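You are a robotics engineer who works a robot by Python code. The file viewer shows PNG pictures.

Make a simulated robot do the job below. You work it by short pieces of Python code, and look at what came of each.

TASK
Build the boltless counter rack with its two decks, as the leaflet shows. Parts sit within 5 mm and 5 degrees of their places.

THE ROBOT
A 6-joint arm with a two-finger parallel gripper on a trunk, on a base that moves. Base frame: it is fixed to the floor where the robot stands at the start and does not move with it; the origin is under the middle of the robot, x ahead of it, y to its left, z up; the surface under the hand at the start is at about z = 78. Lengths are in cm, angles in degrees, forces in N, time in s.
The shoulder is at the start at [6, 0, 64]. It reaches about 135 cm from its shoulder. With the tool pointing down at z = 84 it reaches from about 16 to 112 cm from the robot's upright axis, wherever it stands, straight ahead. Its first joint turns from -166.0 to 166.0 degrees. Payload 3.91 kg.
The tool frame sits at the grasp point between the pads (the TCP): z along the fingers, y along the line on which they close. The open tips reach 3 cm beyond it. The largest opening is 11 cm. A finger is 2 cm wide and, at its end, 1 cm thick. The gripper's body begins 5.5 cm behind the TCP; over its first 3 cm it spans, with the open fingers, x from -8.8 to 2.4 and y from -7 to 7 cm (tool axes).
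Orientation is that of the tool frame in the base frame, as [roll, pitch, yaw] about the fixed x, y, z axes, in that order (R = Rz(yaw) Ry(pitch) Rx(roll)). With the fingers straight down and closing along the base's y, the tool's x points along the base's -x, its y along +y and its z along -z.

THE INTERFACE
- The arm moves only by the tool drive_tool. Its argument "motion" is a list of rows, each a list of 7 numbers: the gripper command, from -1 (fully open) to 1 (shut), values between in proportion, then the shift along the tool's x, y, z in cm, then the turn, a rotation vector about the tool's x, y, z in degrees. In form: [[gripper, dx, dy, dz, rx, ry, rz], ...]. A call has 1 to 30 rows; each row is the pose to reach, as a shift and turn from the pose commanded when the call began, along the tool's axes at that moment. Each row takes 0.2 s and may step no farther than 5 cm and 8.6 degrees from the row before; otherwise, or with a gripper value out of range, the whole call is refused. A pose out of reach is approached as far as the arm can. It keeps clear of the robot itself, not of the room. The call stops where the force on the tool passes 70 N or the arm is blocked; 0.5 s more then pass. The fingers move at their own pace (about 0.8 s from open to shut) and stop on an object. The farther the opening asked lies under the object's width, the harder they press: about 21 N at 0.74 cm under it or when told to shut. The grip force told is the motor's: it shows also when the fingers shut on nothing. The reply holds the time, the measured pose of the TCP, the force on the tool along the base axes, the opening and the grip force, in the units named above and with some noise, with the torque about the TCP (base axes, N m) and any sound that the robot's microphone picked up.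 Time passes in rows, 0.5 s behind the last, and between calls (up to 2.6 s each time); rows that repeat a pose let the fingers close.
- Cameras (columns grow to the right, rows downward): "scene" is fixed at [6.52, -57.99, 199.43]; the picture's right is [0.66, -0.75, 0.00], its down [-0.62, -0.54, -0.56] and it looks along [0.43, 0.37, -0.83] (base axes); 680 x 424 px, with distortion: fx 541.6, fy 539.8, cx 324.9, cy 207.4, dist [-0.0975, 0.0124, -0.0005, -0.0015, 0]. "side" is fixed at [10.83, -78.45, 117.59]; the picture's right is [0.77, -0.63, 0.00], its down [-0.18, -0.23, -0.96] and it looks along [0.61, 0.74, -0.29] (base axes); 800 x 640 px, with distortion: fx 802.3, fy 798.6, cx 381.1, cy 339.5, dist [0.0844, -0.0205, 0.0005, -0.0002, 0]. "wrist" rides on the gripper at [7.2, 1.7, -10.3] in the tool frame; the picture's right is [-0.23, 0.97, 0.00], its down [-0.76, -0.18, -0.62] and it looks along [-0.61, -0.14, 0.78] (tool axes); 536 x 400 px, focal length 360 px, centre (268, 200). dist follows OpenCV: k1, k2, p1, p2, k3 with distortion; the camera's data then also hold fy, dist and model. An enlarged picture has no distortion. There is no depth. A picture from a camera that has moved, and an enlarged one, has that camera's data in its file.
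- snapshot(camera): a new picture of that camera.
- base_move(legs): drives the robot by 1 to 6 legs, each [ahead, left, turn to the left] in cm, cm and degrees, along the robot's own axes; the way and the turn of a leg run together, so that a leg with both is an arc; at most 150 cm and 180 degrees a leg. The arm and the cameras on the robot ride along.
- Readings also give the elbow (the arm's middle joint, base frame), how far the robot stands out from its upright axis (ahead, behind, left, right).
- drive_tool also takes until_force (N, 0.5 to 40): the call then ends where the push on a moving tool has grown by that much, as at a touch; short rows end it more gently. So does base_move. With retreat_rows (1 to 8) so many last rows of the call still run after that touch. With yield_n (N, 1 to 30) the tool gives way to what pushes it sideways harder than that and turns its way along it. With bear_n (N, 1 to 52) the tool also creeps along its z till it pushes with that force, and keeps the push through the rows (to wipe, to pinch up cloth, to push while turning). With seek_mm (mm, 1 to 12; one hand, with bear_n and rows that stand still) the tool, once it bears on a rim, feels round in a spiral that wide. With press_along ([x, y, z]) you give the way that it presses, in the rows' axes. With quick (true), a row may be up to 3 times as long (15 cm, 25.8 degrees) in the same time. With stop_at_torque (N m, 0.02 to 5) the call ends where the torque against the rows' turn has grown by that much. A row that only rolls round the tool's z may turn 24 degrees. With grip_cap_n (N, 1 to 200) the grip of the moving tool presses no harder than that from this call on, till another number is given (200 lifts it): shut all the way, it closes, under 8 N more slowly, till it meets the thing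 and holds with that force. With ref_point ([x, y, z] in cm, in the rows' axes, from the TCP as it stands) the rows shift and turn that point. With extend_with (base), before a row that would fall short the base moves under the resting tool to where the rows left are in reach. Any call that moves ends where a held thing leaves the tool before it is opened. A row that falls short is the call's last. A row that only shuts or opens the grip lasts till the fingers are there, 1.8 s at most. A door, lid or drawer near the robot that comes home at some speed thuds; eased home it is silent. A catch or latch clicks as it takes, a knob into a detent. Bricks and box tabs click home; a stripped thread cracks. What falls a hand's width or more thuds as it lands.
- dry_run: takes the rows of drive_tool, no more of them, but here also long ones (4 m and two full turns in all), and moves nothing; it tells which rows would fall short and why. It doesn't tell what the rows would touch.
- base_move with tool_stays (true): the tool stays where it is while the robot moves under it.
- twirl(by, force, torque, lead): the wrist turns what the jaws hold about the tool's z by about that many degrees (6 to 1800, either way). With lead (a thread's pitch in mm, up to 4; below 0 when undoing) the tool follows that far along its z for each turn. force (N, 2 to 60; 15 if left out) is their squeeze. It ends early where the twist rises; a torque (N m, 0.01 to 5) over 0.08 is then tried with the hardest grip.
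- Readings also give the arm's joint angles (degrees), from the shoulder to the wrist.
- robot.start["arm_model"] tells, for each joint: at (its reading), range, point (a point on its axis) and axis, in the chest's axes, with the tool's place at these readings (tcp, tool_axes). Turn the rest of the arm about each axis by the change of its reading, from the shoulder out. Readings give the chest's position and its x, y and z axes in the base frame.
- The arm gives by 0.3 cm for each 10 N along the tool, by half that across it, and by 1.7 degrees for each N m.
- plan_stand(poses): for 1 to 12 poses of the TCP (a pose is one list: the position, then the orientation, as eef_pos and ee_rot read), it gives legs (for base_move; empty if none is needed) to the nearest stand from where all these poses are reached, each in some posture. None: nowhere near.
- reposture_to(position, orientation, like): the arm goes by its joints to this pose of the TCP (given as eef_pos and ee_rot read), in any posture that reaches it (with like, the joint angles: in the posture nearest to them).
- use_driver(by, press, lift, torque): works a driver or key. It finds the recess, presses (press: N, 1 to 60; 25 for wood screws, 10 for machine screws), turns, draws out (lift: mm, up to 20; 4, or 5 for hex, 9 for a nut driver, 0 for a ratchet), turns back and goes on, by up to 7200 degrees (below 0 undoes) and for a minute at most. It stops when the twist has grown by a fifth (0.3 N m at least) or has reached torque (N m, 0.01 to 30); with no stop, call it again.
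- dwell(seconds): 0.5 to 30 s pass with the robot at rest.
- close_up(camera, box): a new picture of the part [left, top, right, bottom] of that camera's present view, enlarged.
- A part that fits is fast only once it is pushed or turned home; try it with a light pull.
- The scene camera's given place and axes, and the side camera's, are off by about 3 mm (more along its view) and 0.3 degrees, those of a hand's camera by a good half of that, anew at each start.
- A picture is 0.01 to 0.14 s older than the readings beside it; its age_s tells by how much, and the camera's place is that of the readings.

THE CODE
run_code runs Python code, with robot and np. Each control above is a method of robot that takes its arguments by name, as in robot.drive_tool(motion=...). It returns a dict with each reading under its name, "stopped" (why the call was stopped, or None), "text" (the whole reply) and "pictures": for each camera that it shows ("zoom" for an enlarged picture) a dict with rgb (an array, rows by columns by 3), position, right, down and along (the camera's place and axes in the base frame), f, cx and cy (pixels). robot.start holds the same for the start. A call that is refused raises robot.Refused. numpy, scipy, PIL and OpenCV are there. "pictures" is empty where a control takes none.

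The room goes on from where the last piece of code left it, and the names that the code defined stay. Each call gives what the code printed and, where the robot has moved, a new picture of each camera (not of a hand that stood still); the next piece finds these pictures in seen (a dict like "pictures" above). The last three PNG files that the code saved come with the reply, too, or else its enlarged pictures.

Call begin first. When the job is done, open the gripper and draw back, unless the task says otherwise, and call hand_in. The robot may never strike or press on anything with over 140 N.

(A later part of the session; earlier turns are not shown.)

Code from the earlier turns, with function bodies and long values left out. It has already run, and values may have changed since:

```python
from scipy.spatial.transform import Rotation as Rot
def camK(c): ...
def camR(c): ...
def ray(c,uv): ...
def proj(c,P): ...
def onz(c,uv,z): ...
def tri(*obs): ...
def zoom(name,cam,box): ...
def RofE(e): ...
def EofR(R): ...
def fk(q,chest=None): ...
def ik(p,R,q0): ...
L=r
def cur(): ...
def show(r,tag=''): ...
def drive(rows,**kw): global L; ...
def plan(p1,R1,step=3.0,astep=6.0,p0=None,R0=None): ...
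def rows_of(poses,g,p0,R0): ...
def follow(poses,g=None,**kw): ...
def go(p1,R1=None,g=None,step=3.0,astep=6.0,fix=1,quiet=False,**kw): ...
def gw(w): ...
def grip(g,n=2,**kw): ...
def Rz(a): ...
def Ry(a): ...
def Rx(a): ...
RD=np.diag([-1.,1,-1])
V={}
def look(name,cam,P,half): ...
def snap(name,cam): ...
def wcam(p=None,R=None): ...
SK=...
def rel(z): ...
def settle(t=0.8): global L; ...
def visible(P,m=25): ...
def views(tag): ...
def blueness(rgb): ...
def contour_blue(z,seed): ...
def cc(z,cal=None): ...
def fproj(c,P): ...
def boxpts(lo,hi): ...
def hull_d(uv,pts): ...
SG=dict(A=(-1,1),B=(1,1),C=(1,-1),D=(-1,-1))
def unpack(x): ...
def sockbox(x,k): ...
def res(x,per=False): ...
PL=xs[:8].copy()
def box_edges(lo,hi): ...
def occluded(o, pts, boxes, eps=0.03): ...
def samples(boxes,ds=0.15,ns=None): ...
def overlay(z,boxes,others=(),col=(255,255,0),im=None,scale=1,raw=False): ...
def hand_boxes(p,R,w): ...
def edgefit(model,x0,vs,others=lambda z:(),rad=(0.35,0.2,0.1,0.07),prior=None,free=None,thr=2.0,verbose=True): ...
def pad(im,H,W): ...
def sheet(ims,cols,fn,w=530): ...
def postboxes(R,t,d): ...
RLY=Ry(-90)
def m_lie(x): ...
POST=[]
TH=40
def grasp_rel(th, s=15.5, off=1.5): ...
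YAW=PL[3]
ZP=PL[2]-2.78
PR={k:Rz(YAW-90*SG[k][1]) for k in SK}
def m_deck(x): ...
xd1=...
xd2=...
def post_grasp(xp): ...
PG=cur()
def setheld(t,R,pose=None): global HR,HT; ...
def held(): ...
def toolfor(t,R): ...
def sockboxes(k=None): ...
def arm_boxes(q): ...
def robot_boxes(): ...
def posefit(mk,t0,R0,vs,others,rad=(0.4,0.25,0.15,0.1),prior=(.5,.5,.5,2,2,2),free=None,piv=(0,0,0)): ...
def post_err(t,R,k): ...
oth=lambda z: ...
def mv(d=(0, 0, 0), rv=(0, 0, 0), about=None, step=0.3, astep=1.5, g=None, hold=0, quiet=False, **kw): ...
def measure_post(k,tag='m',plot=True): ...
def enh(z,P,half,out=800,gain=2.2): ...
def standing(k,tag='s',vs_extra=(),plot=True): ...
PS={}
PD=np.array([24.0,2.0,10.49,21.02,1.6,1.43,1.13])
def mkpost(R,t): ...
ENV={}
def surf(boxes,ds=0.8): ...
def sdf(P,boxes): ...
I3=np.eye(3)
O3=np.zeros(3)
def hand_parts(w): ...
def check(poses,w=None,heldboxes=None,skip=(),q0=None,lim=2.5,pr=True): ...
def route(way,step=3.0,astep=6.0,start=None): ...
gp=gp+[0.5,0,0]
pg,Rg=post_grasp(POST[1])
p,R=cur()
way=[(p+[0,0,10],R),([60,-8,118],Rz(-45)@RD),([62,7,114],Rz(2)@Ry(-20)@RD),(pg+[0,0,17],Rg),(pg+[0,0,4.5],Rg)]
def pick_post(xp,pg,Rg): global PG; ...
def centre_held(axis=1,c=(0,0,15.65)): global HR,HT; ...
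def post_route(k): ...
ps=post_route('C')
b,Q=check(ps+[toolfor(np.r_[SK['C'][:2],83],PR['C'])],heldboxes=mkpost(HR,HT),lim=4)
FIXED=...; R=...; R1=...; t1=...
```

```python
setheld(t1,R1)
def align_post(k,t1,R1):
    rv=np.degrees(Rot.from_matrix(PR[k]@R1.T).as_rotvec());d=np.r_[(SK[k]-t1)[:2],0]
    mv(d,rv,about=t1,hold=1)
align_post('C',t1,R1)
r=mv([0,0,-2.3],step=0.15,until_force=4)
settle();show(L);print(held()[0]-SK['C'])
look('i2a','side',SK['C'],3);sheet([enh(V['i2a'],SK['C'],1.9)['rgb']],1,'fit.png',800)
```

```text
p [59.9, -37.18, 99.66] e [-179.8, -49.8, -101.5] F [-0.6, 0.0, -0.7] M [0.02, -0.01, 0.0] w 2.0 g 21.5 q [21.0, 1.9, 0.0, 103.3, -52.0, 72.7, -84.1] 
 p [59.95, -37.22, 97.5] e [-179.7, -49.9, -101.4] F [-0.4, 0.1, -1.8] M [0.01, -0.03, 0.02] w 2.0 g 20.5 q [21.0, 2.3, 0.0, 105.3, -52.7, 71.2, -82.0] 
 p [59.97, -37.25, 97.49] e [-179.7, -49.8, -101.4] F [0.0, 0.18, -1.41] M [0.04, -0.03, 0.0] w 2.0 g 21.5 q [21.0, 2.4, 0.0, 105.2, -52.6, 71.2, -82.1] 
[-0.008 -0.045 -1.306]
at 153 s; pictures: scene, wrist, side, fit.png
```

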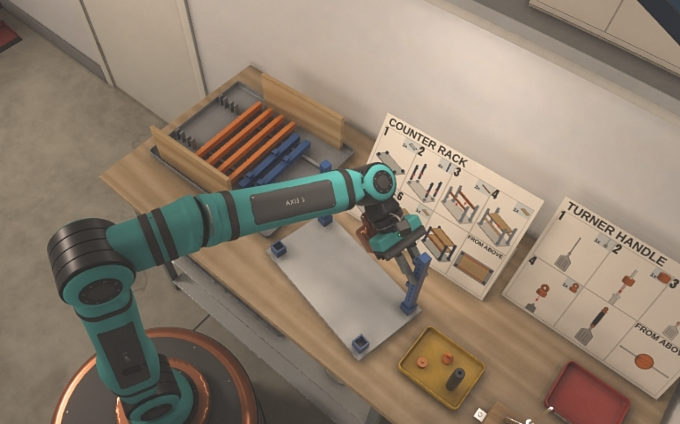

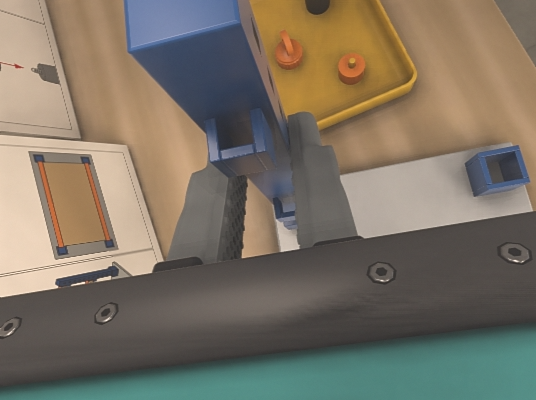

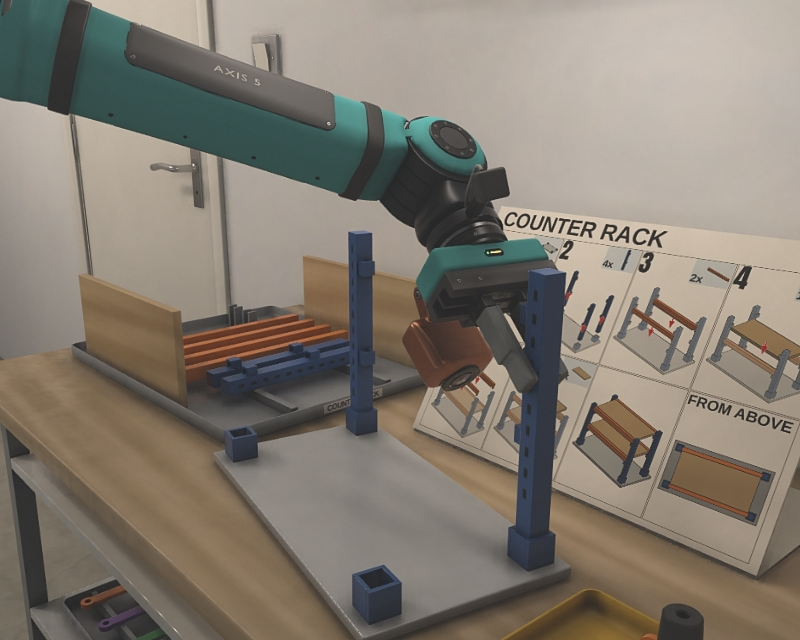

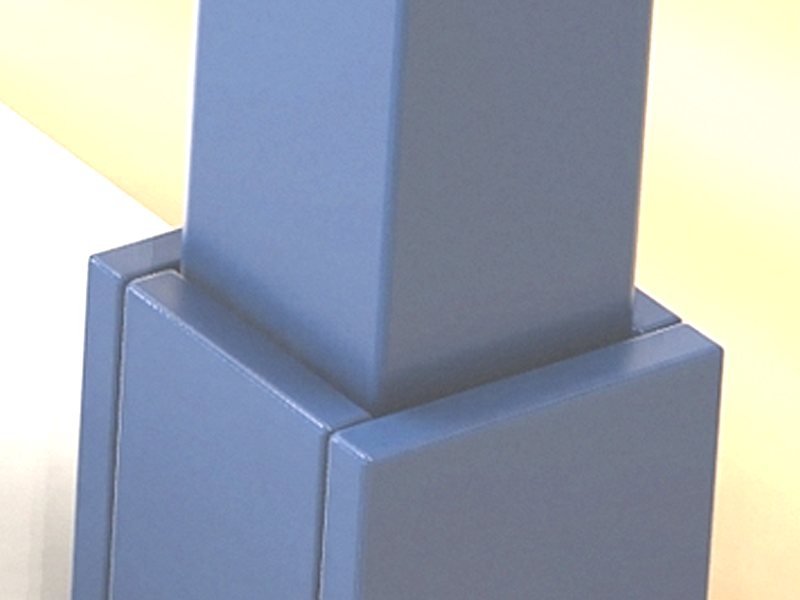

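```python
def seat_post(k):
    r=mv([0,0,-2.2],step=0.15,until_force=9)
    settle();d=held()[0]-SK[k];print('depth',d)
    if d[2]>-2.55: print('not down');return False
    mv([0,0,-0.25],step=0.1,hold=2);mv([0,0,0.25],step=0.1,hold=2)
    grip(gw(4.5),4)
    p,R=cur();mv(-R[:,2]*7,step=1);mv([0,0,6],step=2);settle();return True
def standing(k,tag='s',plot=True):
    t=np.r_[SK[k][:2],ZP]
    look(tag+'b','side',t+[0,0,12],13);look(tag+'a','side',t+[0,0,21],4);look(tag+'c','scene',t+[0,0,13],10)
    rb=robot_boxes();fx=[b for n,e in ENV.items() if n.startswith(('post','beam','shelf')) and n!='post'+k for b in e]
    oth=lambda z: rb+sockboxes()+fx
    vs=[V[tag+n] for n in 'bac']
    t1,R1=posefit(mkpost,t,PR[k],vs,oth,prior=(.03,.03,.3,2,2,2));post_err(t1,R1,k);print('top',t1+R1@[0,0,PD[0]]-np.r_[SK[k][:2],ZP])
    if plot: sheet([overlay(z,mkpost(R1,t1)+sockboxes(),rb+fx) for z in vs],3,'fit.png')
    PS[k]=(t1,R1);ENV['post'+k]=mkpost(R1,t1);return t1,R1
if seat_post('C'): standing('C')
```

```text
p [59.89, -37.08, 95.93] e [-179.7, -50.0, -101.5] F [0.1, -0.2, -0.6] M [0.05, 0.02, 0.0] w 2.0 g 20.8 q [20.9, 2.7, 0.0, 106.5, -53.3, 70.3, -80.6] STOP stopped in row 14: the force on the tool changed by as much as was asked; the commanded pose now lies on the row's line, as far along as the tool got
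depth [-0.104  0.031 -2.859]
 p [59.84, -37.07, 95.92] e [-179.5, -50.2, -101.6] F [0.2, 0.37, 5.69] M [0.02, -0.02, 0.03] w 2.0 g 20.7 q [20.9, 2.7, 0.0, 106.6, -53.4, 70.2, -80.4] 
 p [59.87, -37.12, 95.93] e [-179.8, -50.0, -101.6] F [-0.09, 0.47, -0.12] M [-0.01, 0.0, -0.03] w 2.0 g 21.1 q [21.0, 2.7, 0.0, 106.5, -53.3, 70.3, -80.6] 
grip p [59.88, -37.19, 95.92] e [-179.8, -50.0, -101.5] F [0.02, -0.08, -0.17] M [0.05, 0.02, 0.03] w 4.49 g 0.1 q [21.0, 2.7, 0.0, 106.5, -53.3, 70.2, -80.7] 
 p [60.77, -31.86, 100.36] e [-179.8, -50.0, -101.5] F [0.3, -0.1, 0.2] M [0.0, -0.03, 0.02] w 4.49 g 0.1 q [15.9, 1.0, 0.0, 103.6, -51.6, 76.9, -81.4] 
 p [60.94, -31.95, 106.47] e [-179.8, -50.0, -101.5] F [-0.6, -0.9, -0.4] M [-0.01, 0.01, -0.02] w 4.49 g 0.0 q [15.9, 0.4, 0.0, 97.9, -50.6, 80.8, -86.3] 
fit [ 0.016 -0.033  0.035  0.014  0.029 -0.49 ] [(260, 0.015), (127, 0.014), (273, 0.019)]
foot-socket [ 0.016 -0.033 -2.745] rot err [ 0.014  0.029 -0.49 ]
top [ 0.028 -0.039 24.035]
at 164 s; pictures: scene, wrist, side, fit.png
```

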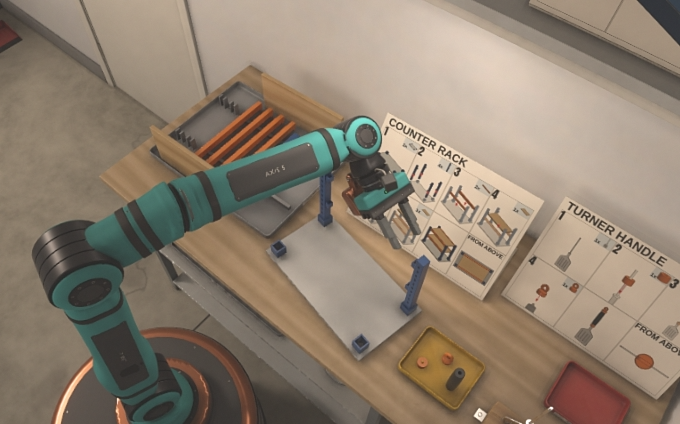

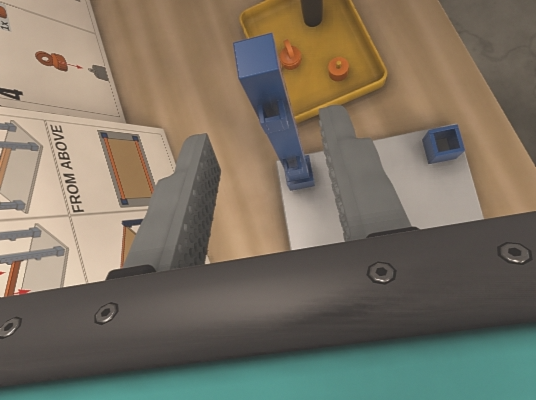

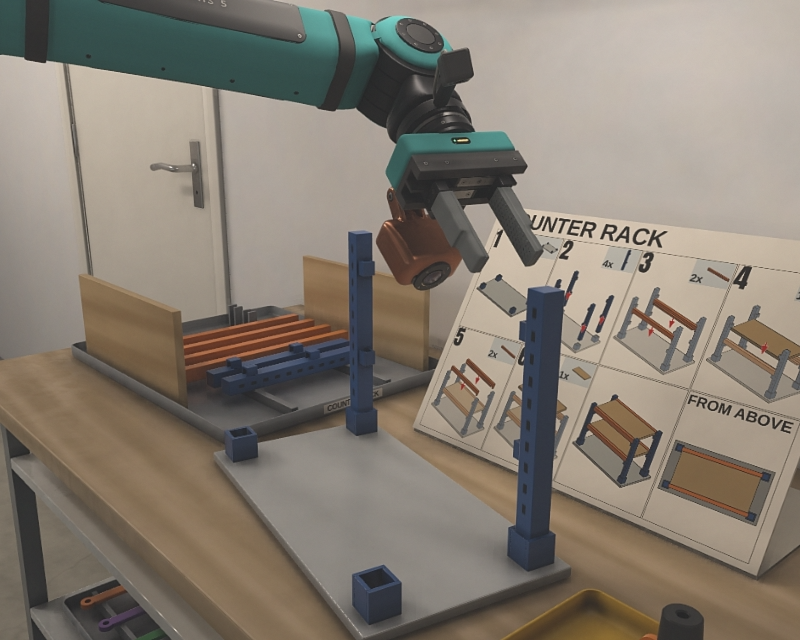

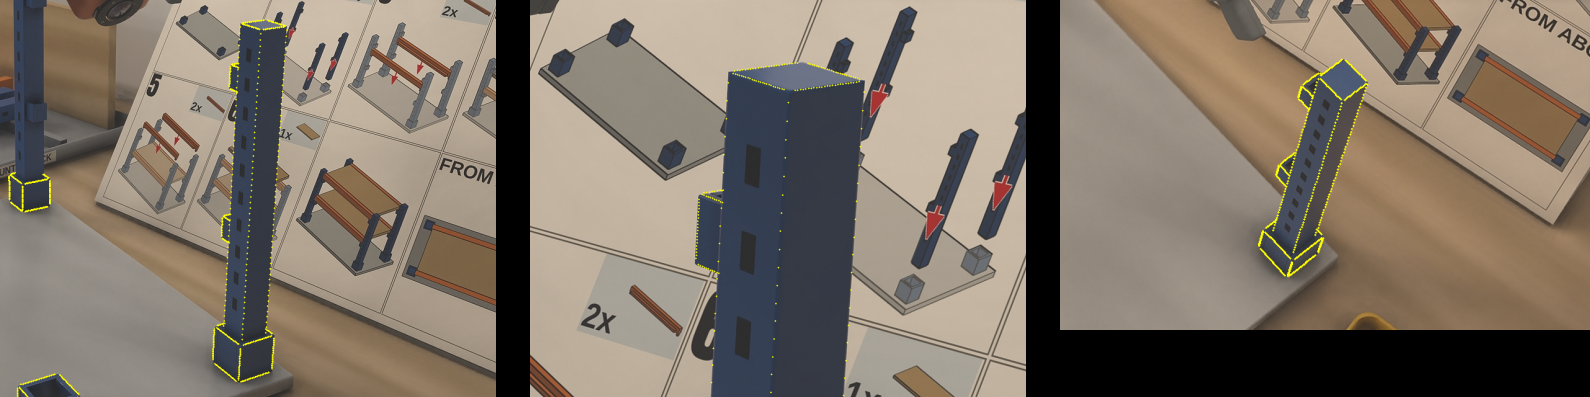

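```python
def shift_post(i,dy,pre):
    xp=POST[i];Rl=Rz(xp[3])@RLY;g0,R0=grasp_rel(0,13.0,1.5);pg,Rg=xp[:3]+Rl@g0,Rl@R0
    d=Rz(xp[3])@np.array([0,dy,0])
    ps=route(pre+[(pg+[0,0,18],Rg),(pg+[0,0,4.5],Rg)])
    b,Q=check(ps+[(pg,Rg),(pg+d,Rg)],w=2.9,lim=4)
    if min(v[0] for v in b.values())<0.8: return False
    follow(ps,g=gw(2.9));go(pg+[0,0,4.2],Rg,fix=1)
    r=go(pg,Rg,step=0.8,fix=0,until_force=5)
    if r['stopped']: return False
    grip(1.0,4);mv([0,0,2.2],step=0.8);mv(d,step=1.2)
    r=mv([0,0,-2.5],step=0.2,until_force=3)
    grip(gw(3.4),3);mv([0,0,7],step=1.5)
    POST[i]=xp.copy();POST[i][:3]+=d;return True
p,R=cur()
ok=shift_post(2,-6.0,[(p+[0,0,12],R),([60,-10,120],Rz(30)@RD),([67,12,114],Rz(2)@RD)])
def refit_lying(i):
    xp=POST[i];c=xp[:3]+[-12,-0.5,0]
    V['l0']=settle();look('l1','side',c+[-7,0,0],5);look('l2','side',c+[7,0,0],5);look('l3','scene',c,9)
    rb=robot_boxes();oth=rb+[b for n,e in ENV.items() if n.startswith('post') for b in e]
    m=lambda x: mkpost(Rz(x[3])@RLY,x[:3])
    vs=[V[n] for n in ['l1','l2','l3','l0']]
    POST[i]=edgefit(m,xp,vs,others=lambda z: rb[:5] if z['cam']=='wrist' else oth,rad=(0.4,0.25,0.15,0.1),free=[0,1,3]);print(POST[i][:4]-xp[:4])
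    sheet([overlay(z,m(POST[i]),oth if z['cam']!='wrist' else rb[:5]) for z in vs],2,'fit.png',600)
if ok: refit_lying(2)
```

```text
clear: {('fingers', 'table'): (1.09, 35)} | q min [-11.  -2.   0.  77. -50.  65. -96.] max [ 16.   8.   0. 108.  -0. 106.   9.] jump 6.5
 p [69.53, 12.75, 86.5] e [180.0, -0.3, -177.8] F [0.3, -0.3, 0.1] M [0.01, 0.03, -0.04] w 2.87 g 0.1 q [-11.3, 6.8, 0.0, 103.9, 0.1, 69.5, 9.0] 
 p [68.97, 12.57, 82.4] e [-179.9, 0.3, -177.7] F [0.6, -0.7, 0.5] M [0.0, -0.04, 0.0] w 2.87 g 0.1 q [-11.4, 7.5, 0.0, 107.5, -0.2, 64.6, 9.1] 
grip p [68.99, 12.53, 82.37] e [-179.8, 0.2, -177.2] F [-0.26, 0.11, 0.47] M [0.03, -0.15, -0.01] w 1.94 g 21.0 q [-11.3, 7.6, 0.0, 107.5, -0.2, 64.6, 8.6] 
 p [69.06, 12.57, 84.56] e [-179.8, 0.1, -177.2] F [-0.6, 0.5, -1.9] M [0.0, 0.0, -0.01] w 1.94 g 21.4 q [-11.4, 6.9, 0.0, 105.8, -0.2, 67.0, 8.6] 
 p [69.37, 6.68, 84.68] e [-179.8, 0.1, -177.2] F [-0.2, 0.1, -1.6] M [-0.04, 0.0, -0.02] w 1.94 g 21.3 q [-6.0, 6.2, 0.0, 106.6, -0.1, 66.8, 3.2] 
 p [69.22, 6.61, 82.45] e [-179.8, 0.1, -177.2] F [-0.1, -0.1, -0.7] M [-0.01, 0.0, -0.01] w 1.94 g 21.4 q [-6.0, 7.0, 0.0, 108.2, -0.1, 64.5, 3.2] STOP stopped in row 13: the force on the tool changed by as much as was asked; the commanded pose now lies on the row's line, as far along as the tool got
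grip p [69.17, 6.64, 82.42] e [-179.8, 0.1, -177.2] F [0.3, 0.08, -0.2] M [0.0, -0.02, 0.0] w 3.33 g 0.0 q [-6.0, 7.0, 0.0, 108.2, -0.2, 64.6, 3.3] 
 p [69.39, 6.44, 89.35] e [-179.8, 0.1, -177.2] F [0.0, 0.4, 0.4] M [0.01, 0.01, 0.0] w 3.33 g 0.0 q [-6.0, 5.1, 0.0, 102.9, -0.1, 71.7, 3.2] 
fit [82.538  7.212 80.885  2.629 24.     2.    10.49  21.02   1.6    1.43
  1.13 ] [(279, 0.008), (228, 0.014), (380, 0.019), (175, 0.089)]
[-0.002  0.017  0.     0.335]
at 187 s; pictures: scene, wrist, side, fit.png
```

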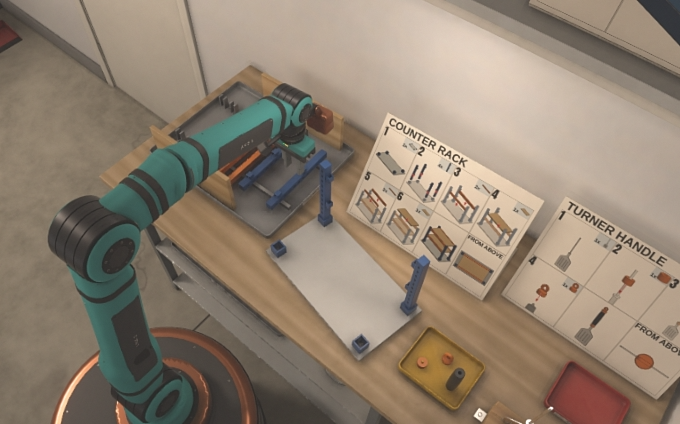

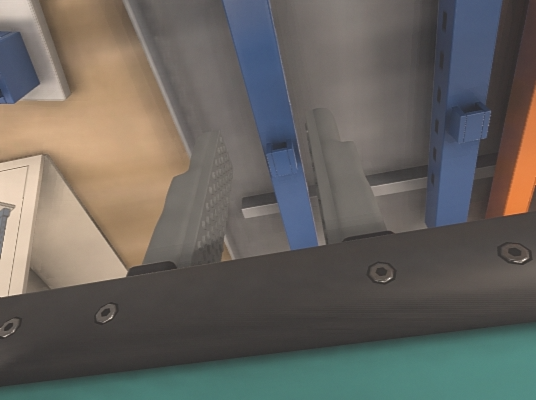

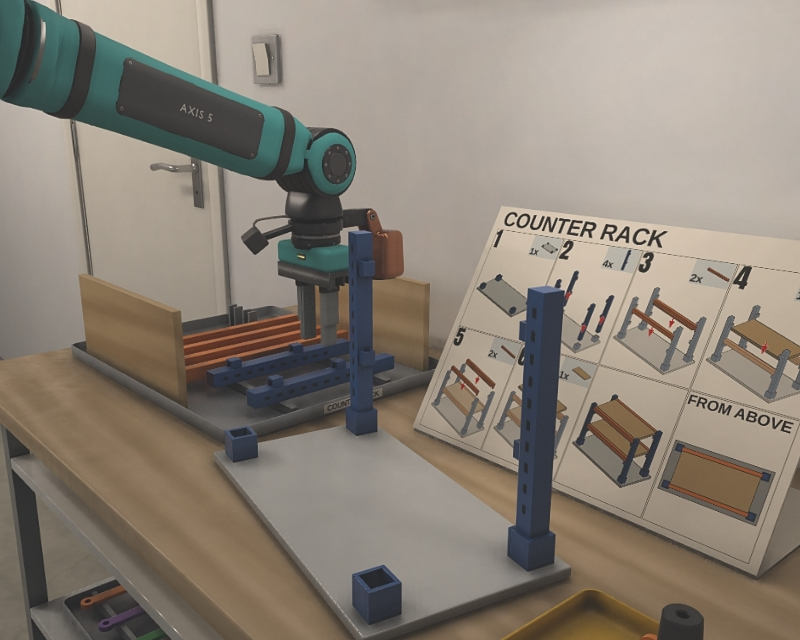

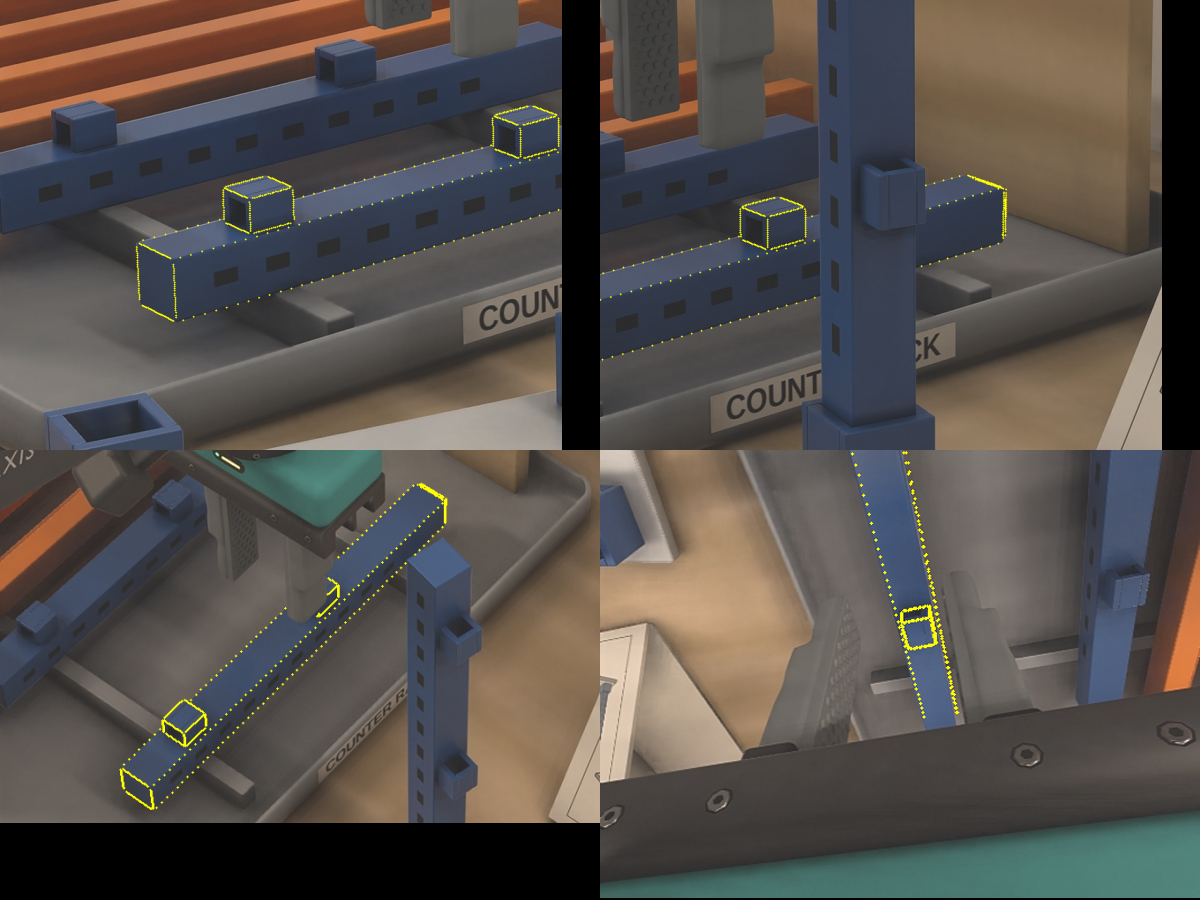

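```python
def fetch_post(i,k):
    global FIXED
    pg,Rg=post_grasp(POST[i]);p,R=cur()
    ps=route([(p+[0,0,3],R),(pg+[0,0,9],Rg),(pg+[0,0,4.5],Rg)])
    b,Q=check(ps+[(pg,Rg)],w=3.4,lim=4)
    if min(v[0] for v in b.values())<0.8: return None
    follow(ps,g=gw(3.4));go(pg+[0,0,4.2],Rg,fix=1)
    if not pick_post(POST[i],pg,Rg): return None
    centre_held()
    ps=post_route(k);b,Q=check(ps,heldboxes=mkpost(HR,HT),lim=4)
    if min(v[0] for v in b.values())<1.5: return None
    follow(ps);go(*toolfor(np.r_[SK[k][:2],82.9],PR[k]),step=1,fix=0)
    FIXED=[b for n,e in ENV.items() if n.startswith('post') for b in e]
    post_err(*held(),k)
    return measure_post(k)
res_=fetch_post(2,'D')
```

```text
clear: {('body', 'deck1'): (3.62, 10), ('arm', 'deck1'): (3.87, 10), ('fingers', 'table'): (1.43, 10)} | q min [ -7. -10.   0. 100.  -9.  18.   3.] max [ -6.   5.   0. 128.  -0.  75.  12.] jump 6.9
 p [65.7, 6.52, 86.92] e [179.8, 40.0, -177.6] F [-0.5, -0.4, 0.4] M [0.0, -0.03, 0.02] w 3.33 g 0.0 q [-7.2, -8.5, 0.0, 125.3, -7.5, 23.3, 10.7] 
 p [65.84, 6.5, 82.63] e [179.8, 40.0, -177.6] F [-0.7, 0.0, -0.4] M [0.01, -0.03, -0.04] w 3.33 g 0.0 q [-7.1, -6.6, 0.0, 128.4, -9.3, 18.3, 12.5] 
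grip p [65.86, 6.51, 82.62] e [179.9, 39.8, -177.4] F [0.29, -0.23, 0.42] M [-0.05, 0.21, 0.01] w 1.96 g 20.5 q [-7.1, -6.5, 0.0, 128.3, -9.2, 18.6, 12.2] 
 p [65.86, 6.51, 82.62] e [179.9, 39.8, -177.4] F [0.18, -0.08, 0.63] M [0.01, -0.02, 0.0] w 1.96 g 20.8 q [-7.1, -6.5, 0.0, 128.3, -9.2, 18.6, 12.2] 
 p [65.77, 6.49, 87.59] e [179.9, 39.7, -177.4] F [-0.3, 0.4, -0.3] M [0.0, 0.07, -0.01] w 1.96 g 21.1 q [-7.2, -8.7, 0.0, 124.7, -7.2, 24.4, 10.1] 
 p [65.76, 6.49, 87.59] e [179.9, 39.8, -177.4] F [0.43, -0.07, -1.15] M [-0.01, 0.07, 0.02] w 1.96 g 20.9 q [-7.2, -8.7, 0.0, 124.7, -7.2, 24.4, 10.1] 
clear: {('held', 'sockets'): (3.94, 34)} | q min [  -9.  -15.    0.   82.  -52.   27. -101.] max [ 24.  -7.   0. 123.   4. 111.   9.] jump 7.6
 p [45.21, -34.37, 99.48] e [-179.7, -50.2, -101.0] F [0.3, -0.7, -1.3] M [0.05, 0.0, -0.01] w 1.96 g 21.0 q [24.1, -12.3, 0.0, 117.7, -52.8, 69.8, -85.9] 
foot-socket [-0.03   0.054  0.726] rot err [-0.036 -0.189  0.047]
fit [ 0.087 -0.048  0.176 -0.143  0.177 -0.469] [(117, 0.009), (324, 0.02), (235, 0.015), (185, 0.024), (177, 0.033)]
foot-socket [ 0.038 -0.045  0.882] rot err [-0.18  -0.011 -0.422]
at 208 s; pictures: scene, wrist, side, fit.png
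```

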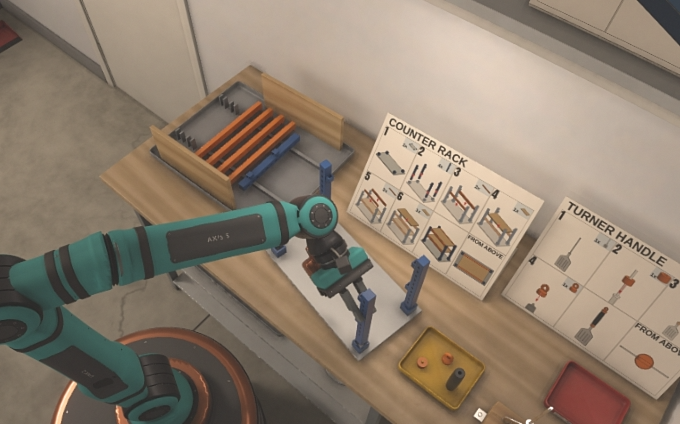

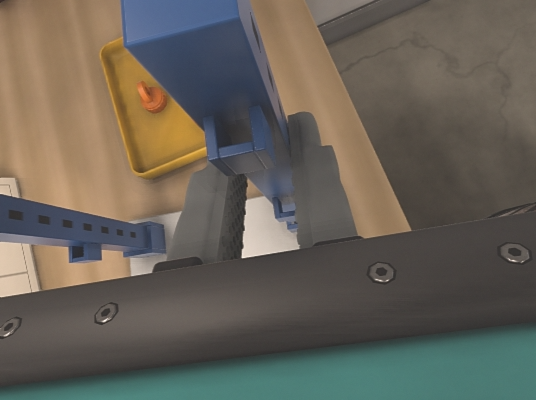

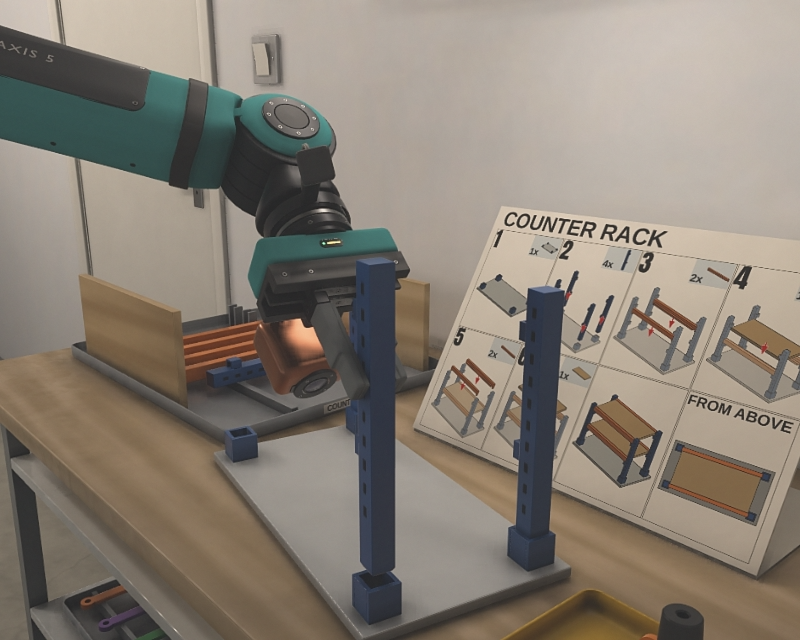

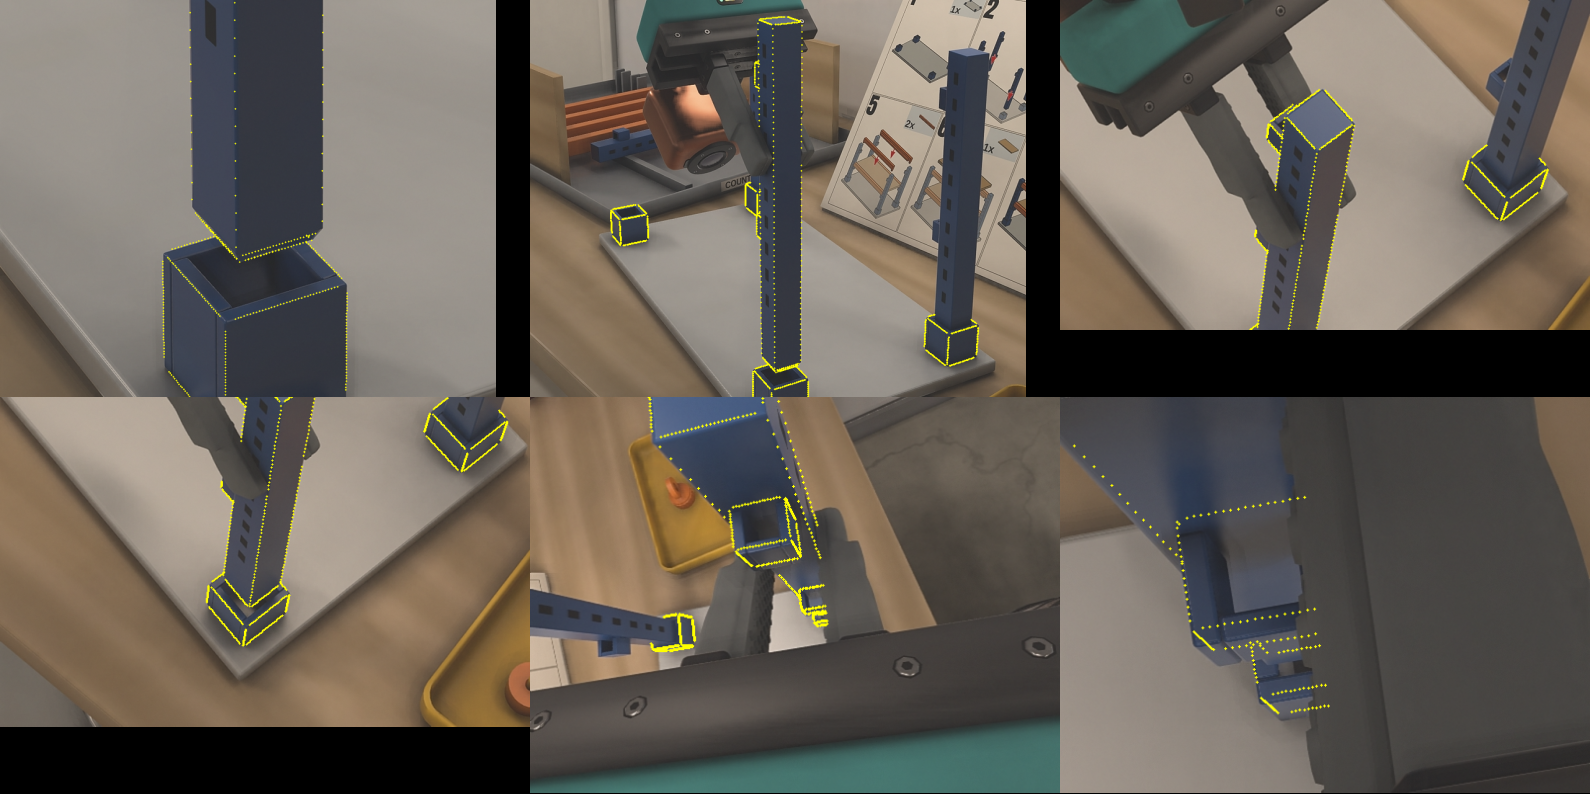

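```python
def insert_post(k,t1,R1):
    setheld(t1,R1);align_post(k,t1,R1)
    r=mv([0,0,-2.3],step=0.15,until_force=4)
    settle();show(L);d=held()[0]-SK[k];print(d)
    if d[2]>-0.9:
        look('i2a','side',SK[k],3);sheet([enh(V['i2a'],SK[k],1.9)['rgb']],1,'fit.png',800);return False
    if seat_post(k): standing(k);return True
insert_post('D',*res_)
```

```text
p [45.18, -34.28, 99.47] e [-179.8, -50.2, -100.7] F [-0.4, -0.2, -0.7] M [0.04, 0.01, -0.01] w 1.96 g 20.9 q [24.2, -12.4, 0.0, 117.8, -52.7, 69.5, -86.2] 
 p [45.2, -34.32, 97.21] e [-179.9, -50.1, -100.4] F [-0.3, -0.8, -1.7] M [0.01, -0.02, -0.01] w 1.96 g 21.7 q [24.2, -11.9, 0.0, 119.9, -53.5, 67.8, -84.2] 
 p [45.21, -34.32, 97.2] e [-179.9, -50.1, -100.4] F [-0.47, -0.28, -1.05] M [0.05, 0.05, 0.02] w 1.96 g 21.6 q [24.2, -11.9, 0.0, 119.9, -53.5, 67.8, -84.2] 
[ 0.04   0.089 -1.381]
 p [45.09, -34.18, 95.83] e [-179.6, -50.5, -100.5] F [0.5, 0.8, 0.7] M [-0.05, -0.05, -0.02] w 1.96 g 20.4 q [24.1, -11.7, 0.0, 121.2, -54.3, 67.0, -82.6] STOP stopped in row 13: the force on the tool changed by as much as was asked; the commanded pose now lies on the row's line, as far along as the tool got
depth [-0.165  0.047 -2.708]
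 p [45.03, -34.28, 95.86] e [-179.8, -50.5, -100.4] F [1.02, -0.55, 6.14] M [-0.21, -0.09, 0.01] w 1.96 g 21.2 q [24.1, -11.6, 0.0, 121.1, -54.2, 67.0, -82.8] 
 p [45.02, -34.33, 95.87] e [-179.8, -50.2, -100.4] F [1.02, -0.34, 1.1] M [-0.07, -0.12, -0.01] w 1.96 g 21.5 q [24.3, -11.6, 0.0, 121.1, -54.0, 67.0, -83.0] 
grip p [45.01, -34.33, 95.85] e [-179.9, -50.2, -100.4] F [0.68, 0.05, 0.28] M [0.01, -0.02, 0.01] w 4.48 g 0.1 q [24.3, -11.6, 0.0, 121.1, -54.0, 67.0, -83.1] 
 p [46.17, -29.13, 100.33] e [-179.9, -50.2, -100.3] F [0.0, 0.8, -0.5] M [-0.02, -0.01, -0.01] w 4.48 g 0.1 q [17.6, -13.5, 0.0, 117.9, -52.0, 75.1, -83.3] 
 p [46.12, -29.01, 106.39] e [-179.9, -50.1, -100.2] F [-0.5, -0.3, -0.1] M [0.03, 0.01, 0.02] w 4.48 g 0.0 q [17.6, -14.2, 0.0, 112.1, -50.7, 79.2, -88.5] 
fit [-0.02  -0.011  0.033  0.017  0.036 -0.325] [(250, 0.014), (121, 0.012), (270, 0.018)]
foot-socket [-0.02  -0.011 -2.747] rot err [ 0.017  0.036 -0.325]
top [-0.005 -0.018 24.033]
at 225 s; pictures: scene, wrist, side, fit.png
```

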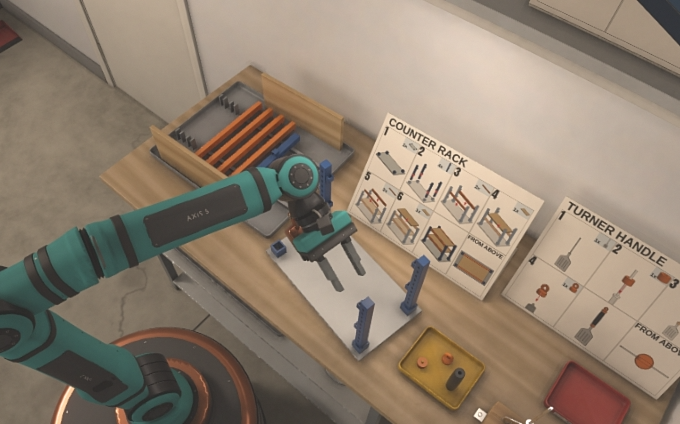

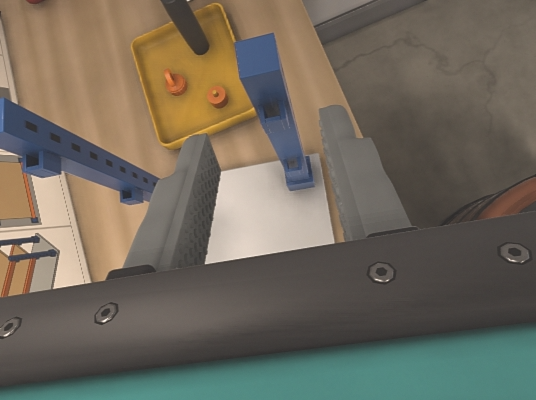

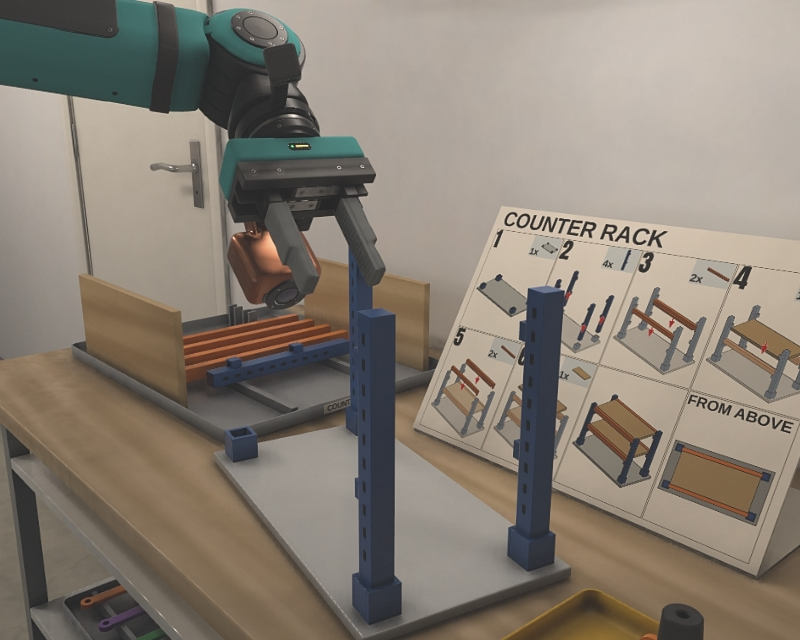

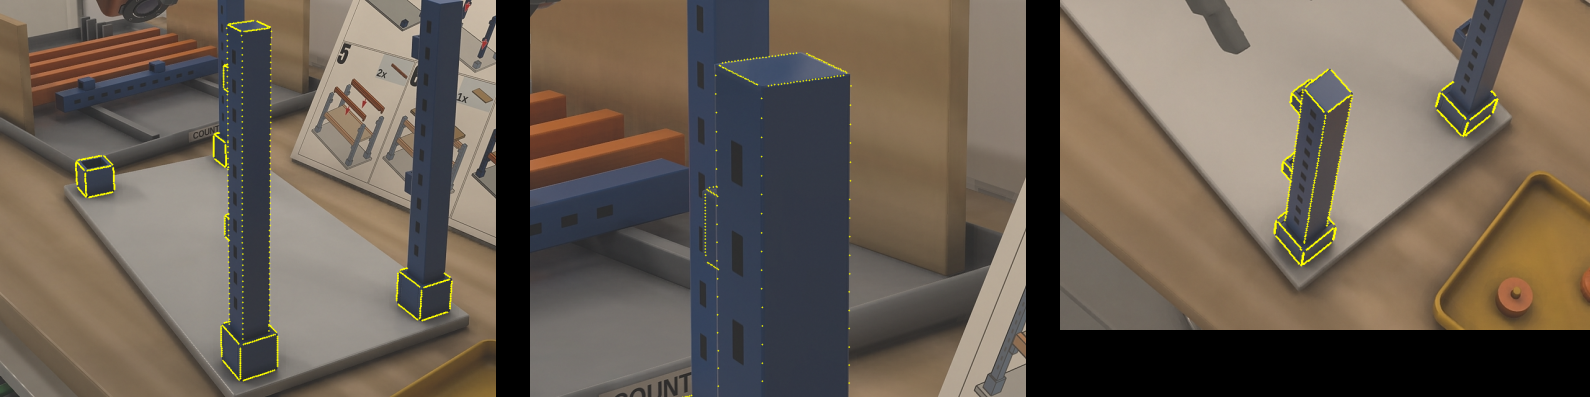

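```python
p,R=cur()
ok=shift_post(3,-10.0,[(p+[0,0,12],R),([56,-10,120],Rz(30)@RD),([67,15,114],Rz(2)@RD)])
if ok: refit_lying(3)
```

```text
clear: {('fingers', 'table'): (1.09, 37)} | q min [-15. -14.   0.  78. -50.  65. -98.] max [ 17.   9.   0. 109.  -0. 106.  12.] jump 8.8
 p [69.15, 16.72, 86.61] e [-180.0, 0.1, -177.7] F [0.3, -0.6, 0.1] M [-0.02, 0.04, -0.03] w 2.87 g 0.1 q [-14.9, 7.2, 0.0, 103.5, -0.1, 69.1, 12.6] 
 p [69.11, 16.7, 82.41] e [180.0, -0.5, -177.7] F [0.3, 0.6, -0.8] M [0.02, 0.04, -0.03] w 2.87 g 0.0 q [-14.8, 8.7, 0.0, 106.2, 0.1, 65.5, 12.5] 
grip p [69.11, 16.69, 82.41] e [180.0, -0.4, -177.7] F [-0.24, 0.09, 0.75] M [0.02, -0.21, -0.03] w 1.96 g 21.0 q [-14.8, 8.7, 0.0, 106.2, 0.0, 65.4, 12.5] 
 p [69.15, 16.56, 84.59] e [-179.9, -0.6, -177.7] F [-0.5, 0.9, -1.2] M [0.01, -0.03, 0.02] w 1.96 g 20.8 q [-14.8, 8.0, 0.0, 104.6, 0.0, 67.8, 12.5] 
 p [69.51, 6.6, 84.36] e [180.0, -0.6, -177.7] F [0.8, -0.2, -1.0] M [0.03, 0.02, 0.01] w 1.96 g 20.7 q [-5.9, 6.7, 0.0, 106.2, 0.0, 67.5, 3.6] 
 p [69.66, 6.58, 82.26] e [180.0, -0.5, -177.7] F [1.0, 0.6, -0.6] M [0.0, -0.02, 0.0] w 1.96 g 21.1 q [-5.9, 7.4, 0.0, 107.7, 0.0, 65.2, 3.6] STOP stopped in row 13: the force on the tool changed by as much as was asked; the commanded pose now lies on the row's line, as far along as the tool got
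grip p [69.68, 6.61, 82.23] e [180.0, -0.6, -177.7] F [-0.01, -0.11, -0.18] M [-0.01, -0.02, 0.01] w 3.37 g 0.0 q [-6.0, 7.4, 0.0, 107.7, 0.0, 65.2, 3.6] 
 p [69.41, 6.66, 89.26] e [180.0, -0.6, -177.7] F [-0.1, -0.5, -0.2] M [0.02, 0.0, 0.01] w 3.37 g 0.0 q [-6.0, 5.3, 0.0, 102.7, 0.0, 72.4, 3.7] 
fit [82.596  7.103 80.885  2.289 24.     2.    10.49  21.02   1.6    1.43
  1.13 ] [(281, 0.014), (152, 0.015), (385, 0.02), (185, 0.028)]
[ 0.037 -0.111  0.    -0.051]
at 249 s; pictures: scene, wrist, side, fit.png
```

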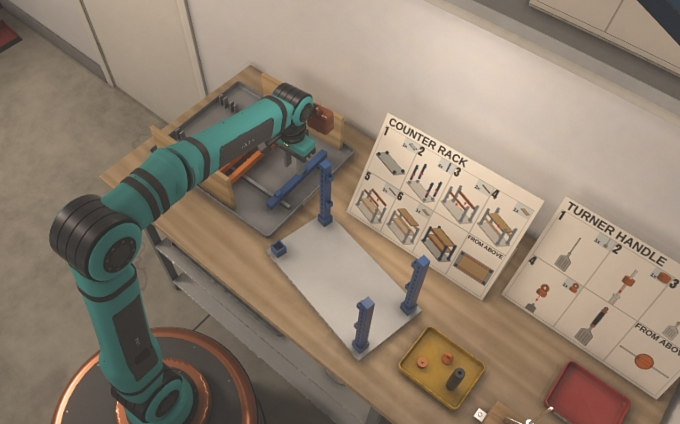

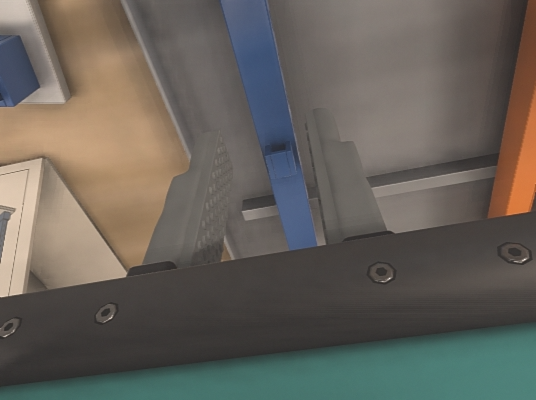

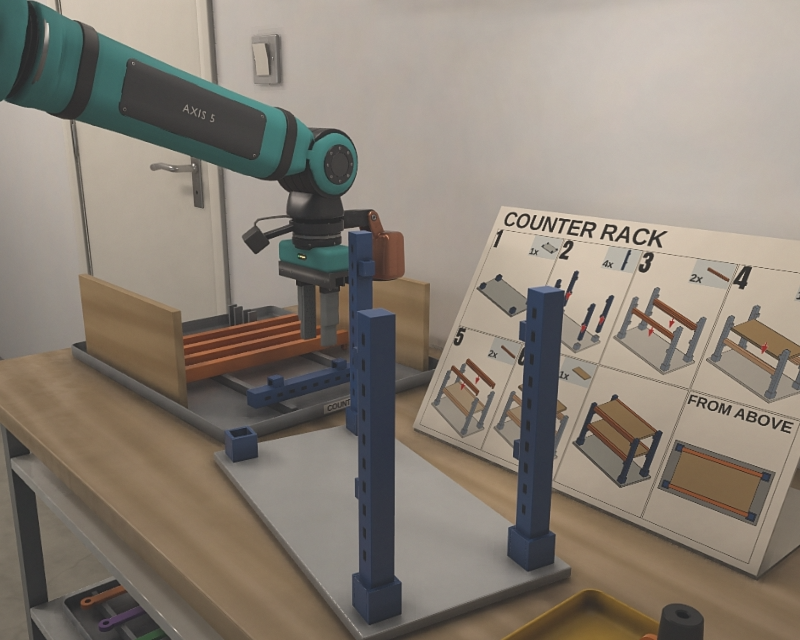

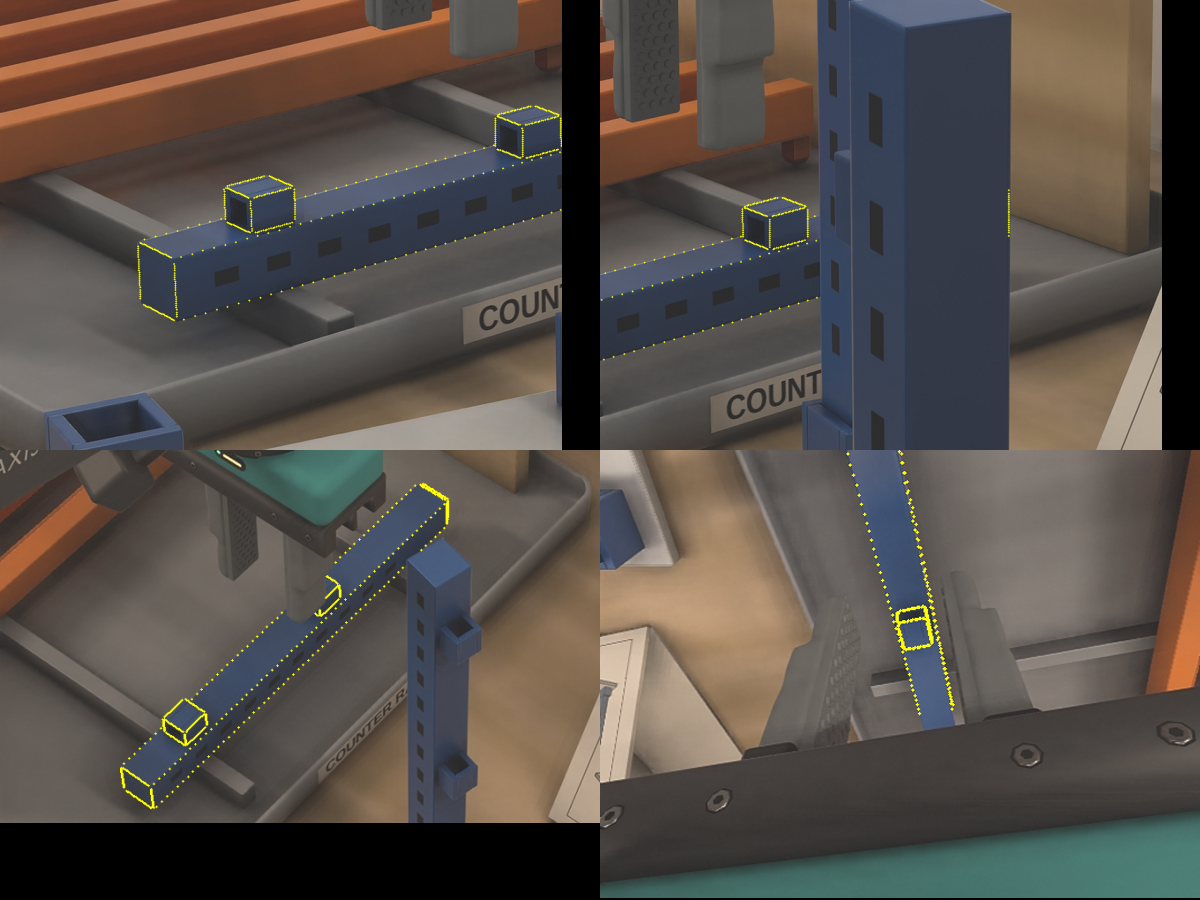

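```python
def post_route(k):
    p,R=cur();sg=SG[k][1]
    way=[([62,7,112],R),([56,-2,123],Rz(-10-sg*25)@Ry(-10)@RD),([SK[k][0]-1,-8,123],Rz(-10-sg*60)@Ry(20)@RD),toolfor(np.r_[SK[k][:2],101],PR[k]),toolfor(np.r_[SK[k][:2],86],PR[k])]
    return route(way)
res_=fetch_post(3,'A')
```

```text
clear: {('body', 'deck1'): (3.67, 10), ('flange', 'deck1'): (3.95, 10), ('arm', 'deck1'): (3.82, 10), ('fingers', 'table'): (1.43, 10)} | q min [ -7. -10.   0. 100. -10.  18.   4.] max [ -6.   5.   0. 128.   0.  75.  14.] jump 7.0
 p [66.0, 6.39, 86.9] e [-179.6, 39.8, -177.4] F [-0.4, -0.4, -0.3] M [0.01, 0.02, 0.0] w 3.37 g 0.2 q [-7.2, -8.3, 0.0, 125.1, -8.5, 23.6, 11.5] 
 p [65.8, 6.38, 82.6] e [-180.0, 40.1, -177.7] F [-0.1, 0.0, 0.0] M [0.0, 0.02, 0.04] w 3.37 g 0.0 q [-7.3, -6.6, 0.0, 128.3, -10.3, 18.4, 13.6] 
grip p [65.77, 6.39, 82.58] e [179.6, 39.8, -178.0] F [-0.1, 0.18, -0.09] M [0.0, -0.12, 0.01] w 1.98 g 20.7 q [-7.1, -6.6, 0.0, 128.3, -9.0, 18.5, 12.5] 
 p [65.77, 6.39, 82.59] e [179.6, 39.8, -178.0] F [0.12, -0.16, 0.15] M [0.01, -0.12, -0.03] w 1.98 g 20.7 q [-7.1, -6.6, 0.0, 128.3, -9.0, 18.5, 12.5] 
 p [65.67, 6.42, 87.66] e [179.7, 40.1, -178.0] F [-0.2, 0.4, -1.5] M [0.01, 0.06, 0.01] w 1.98 g 20.7 q [-7.2, -8.9, 0.0, 124.8, -7.3, 24.1, 10.6] 
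 p [65.67, 6.41, 87.67] e [179.6, 40.1, -178.0] F [-0.13, -0.02, -1.66] M [-0.03, 0.07, 0.01] w 1.98 g 20.5 q [-7.2, -8.9, 0.0, 124.8, -7.3, 24.1, 10.6] 
clear: {('held', 'sockets'): (3.94, 37)} | q min [ -9. -16.   0.  81.  -7.  27.   8.] max [ 28.  -7.   0. 123.  50. 117.  82.] jump 6.1
 p [50.58, -6.42, 99.86] e [179.9, -50.3, 79.3] F [0.1, 0.1, -0.5] M [-0.03, 0.0, 0.0] w 1.98 g 21.7 q [27.7, -11.4, 0.0, 116.7, 47.4, 92.7, 67.3] 
foot-socket [-0.053 -0.012  0.961] rot err [ 0.087 -0.082  0.04 ]
fit [ 0.135  0.214  0.106  0.372 -0.188 -0.074] [(126, 0.014), (194, 0.018), (34, 0.016), None, (183, 0.012)]
foot-socket [0.083 0.218 1.053] rot err [ 0.373 -0.189  0.142]
at 270 s; pictures: scene, wrist, side, fit.png
```

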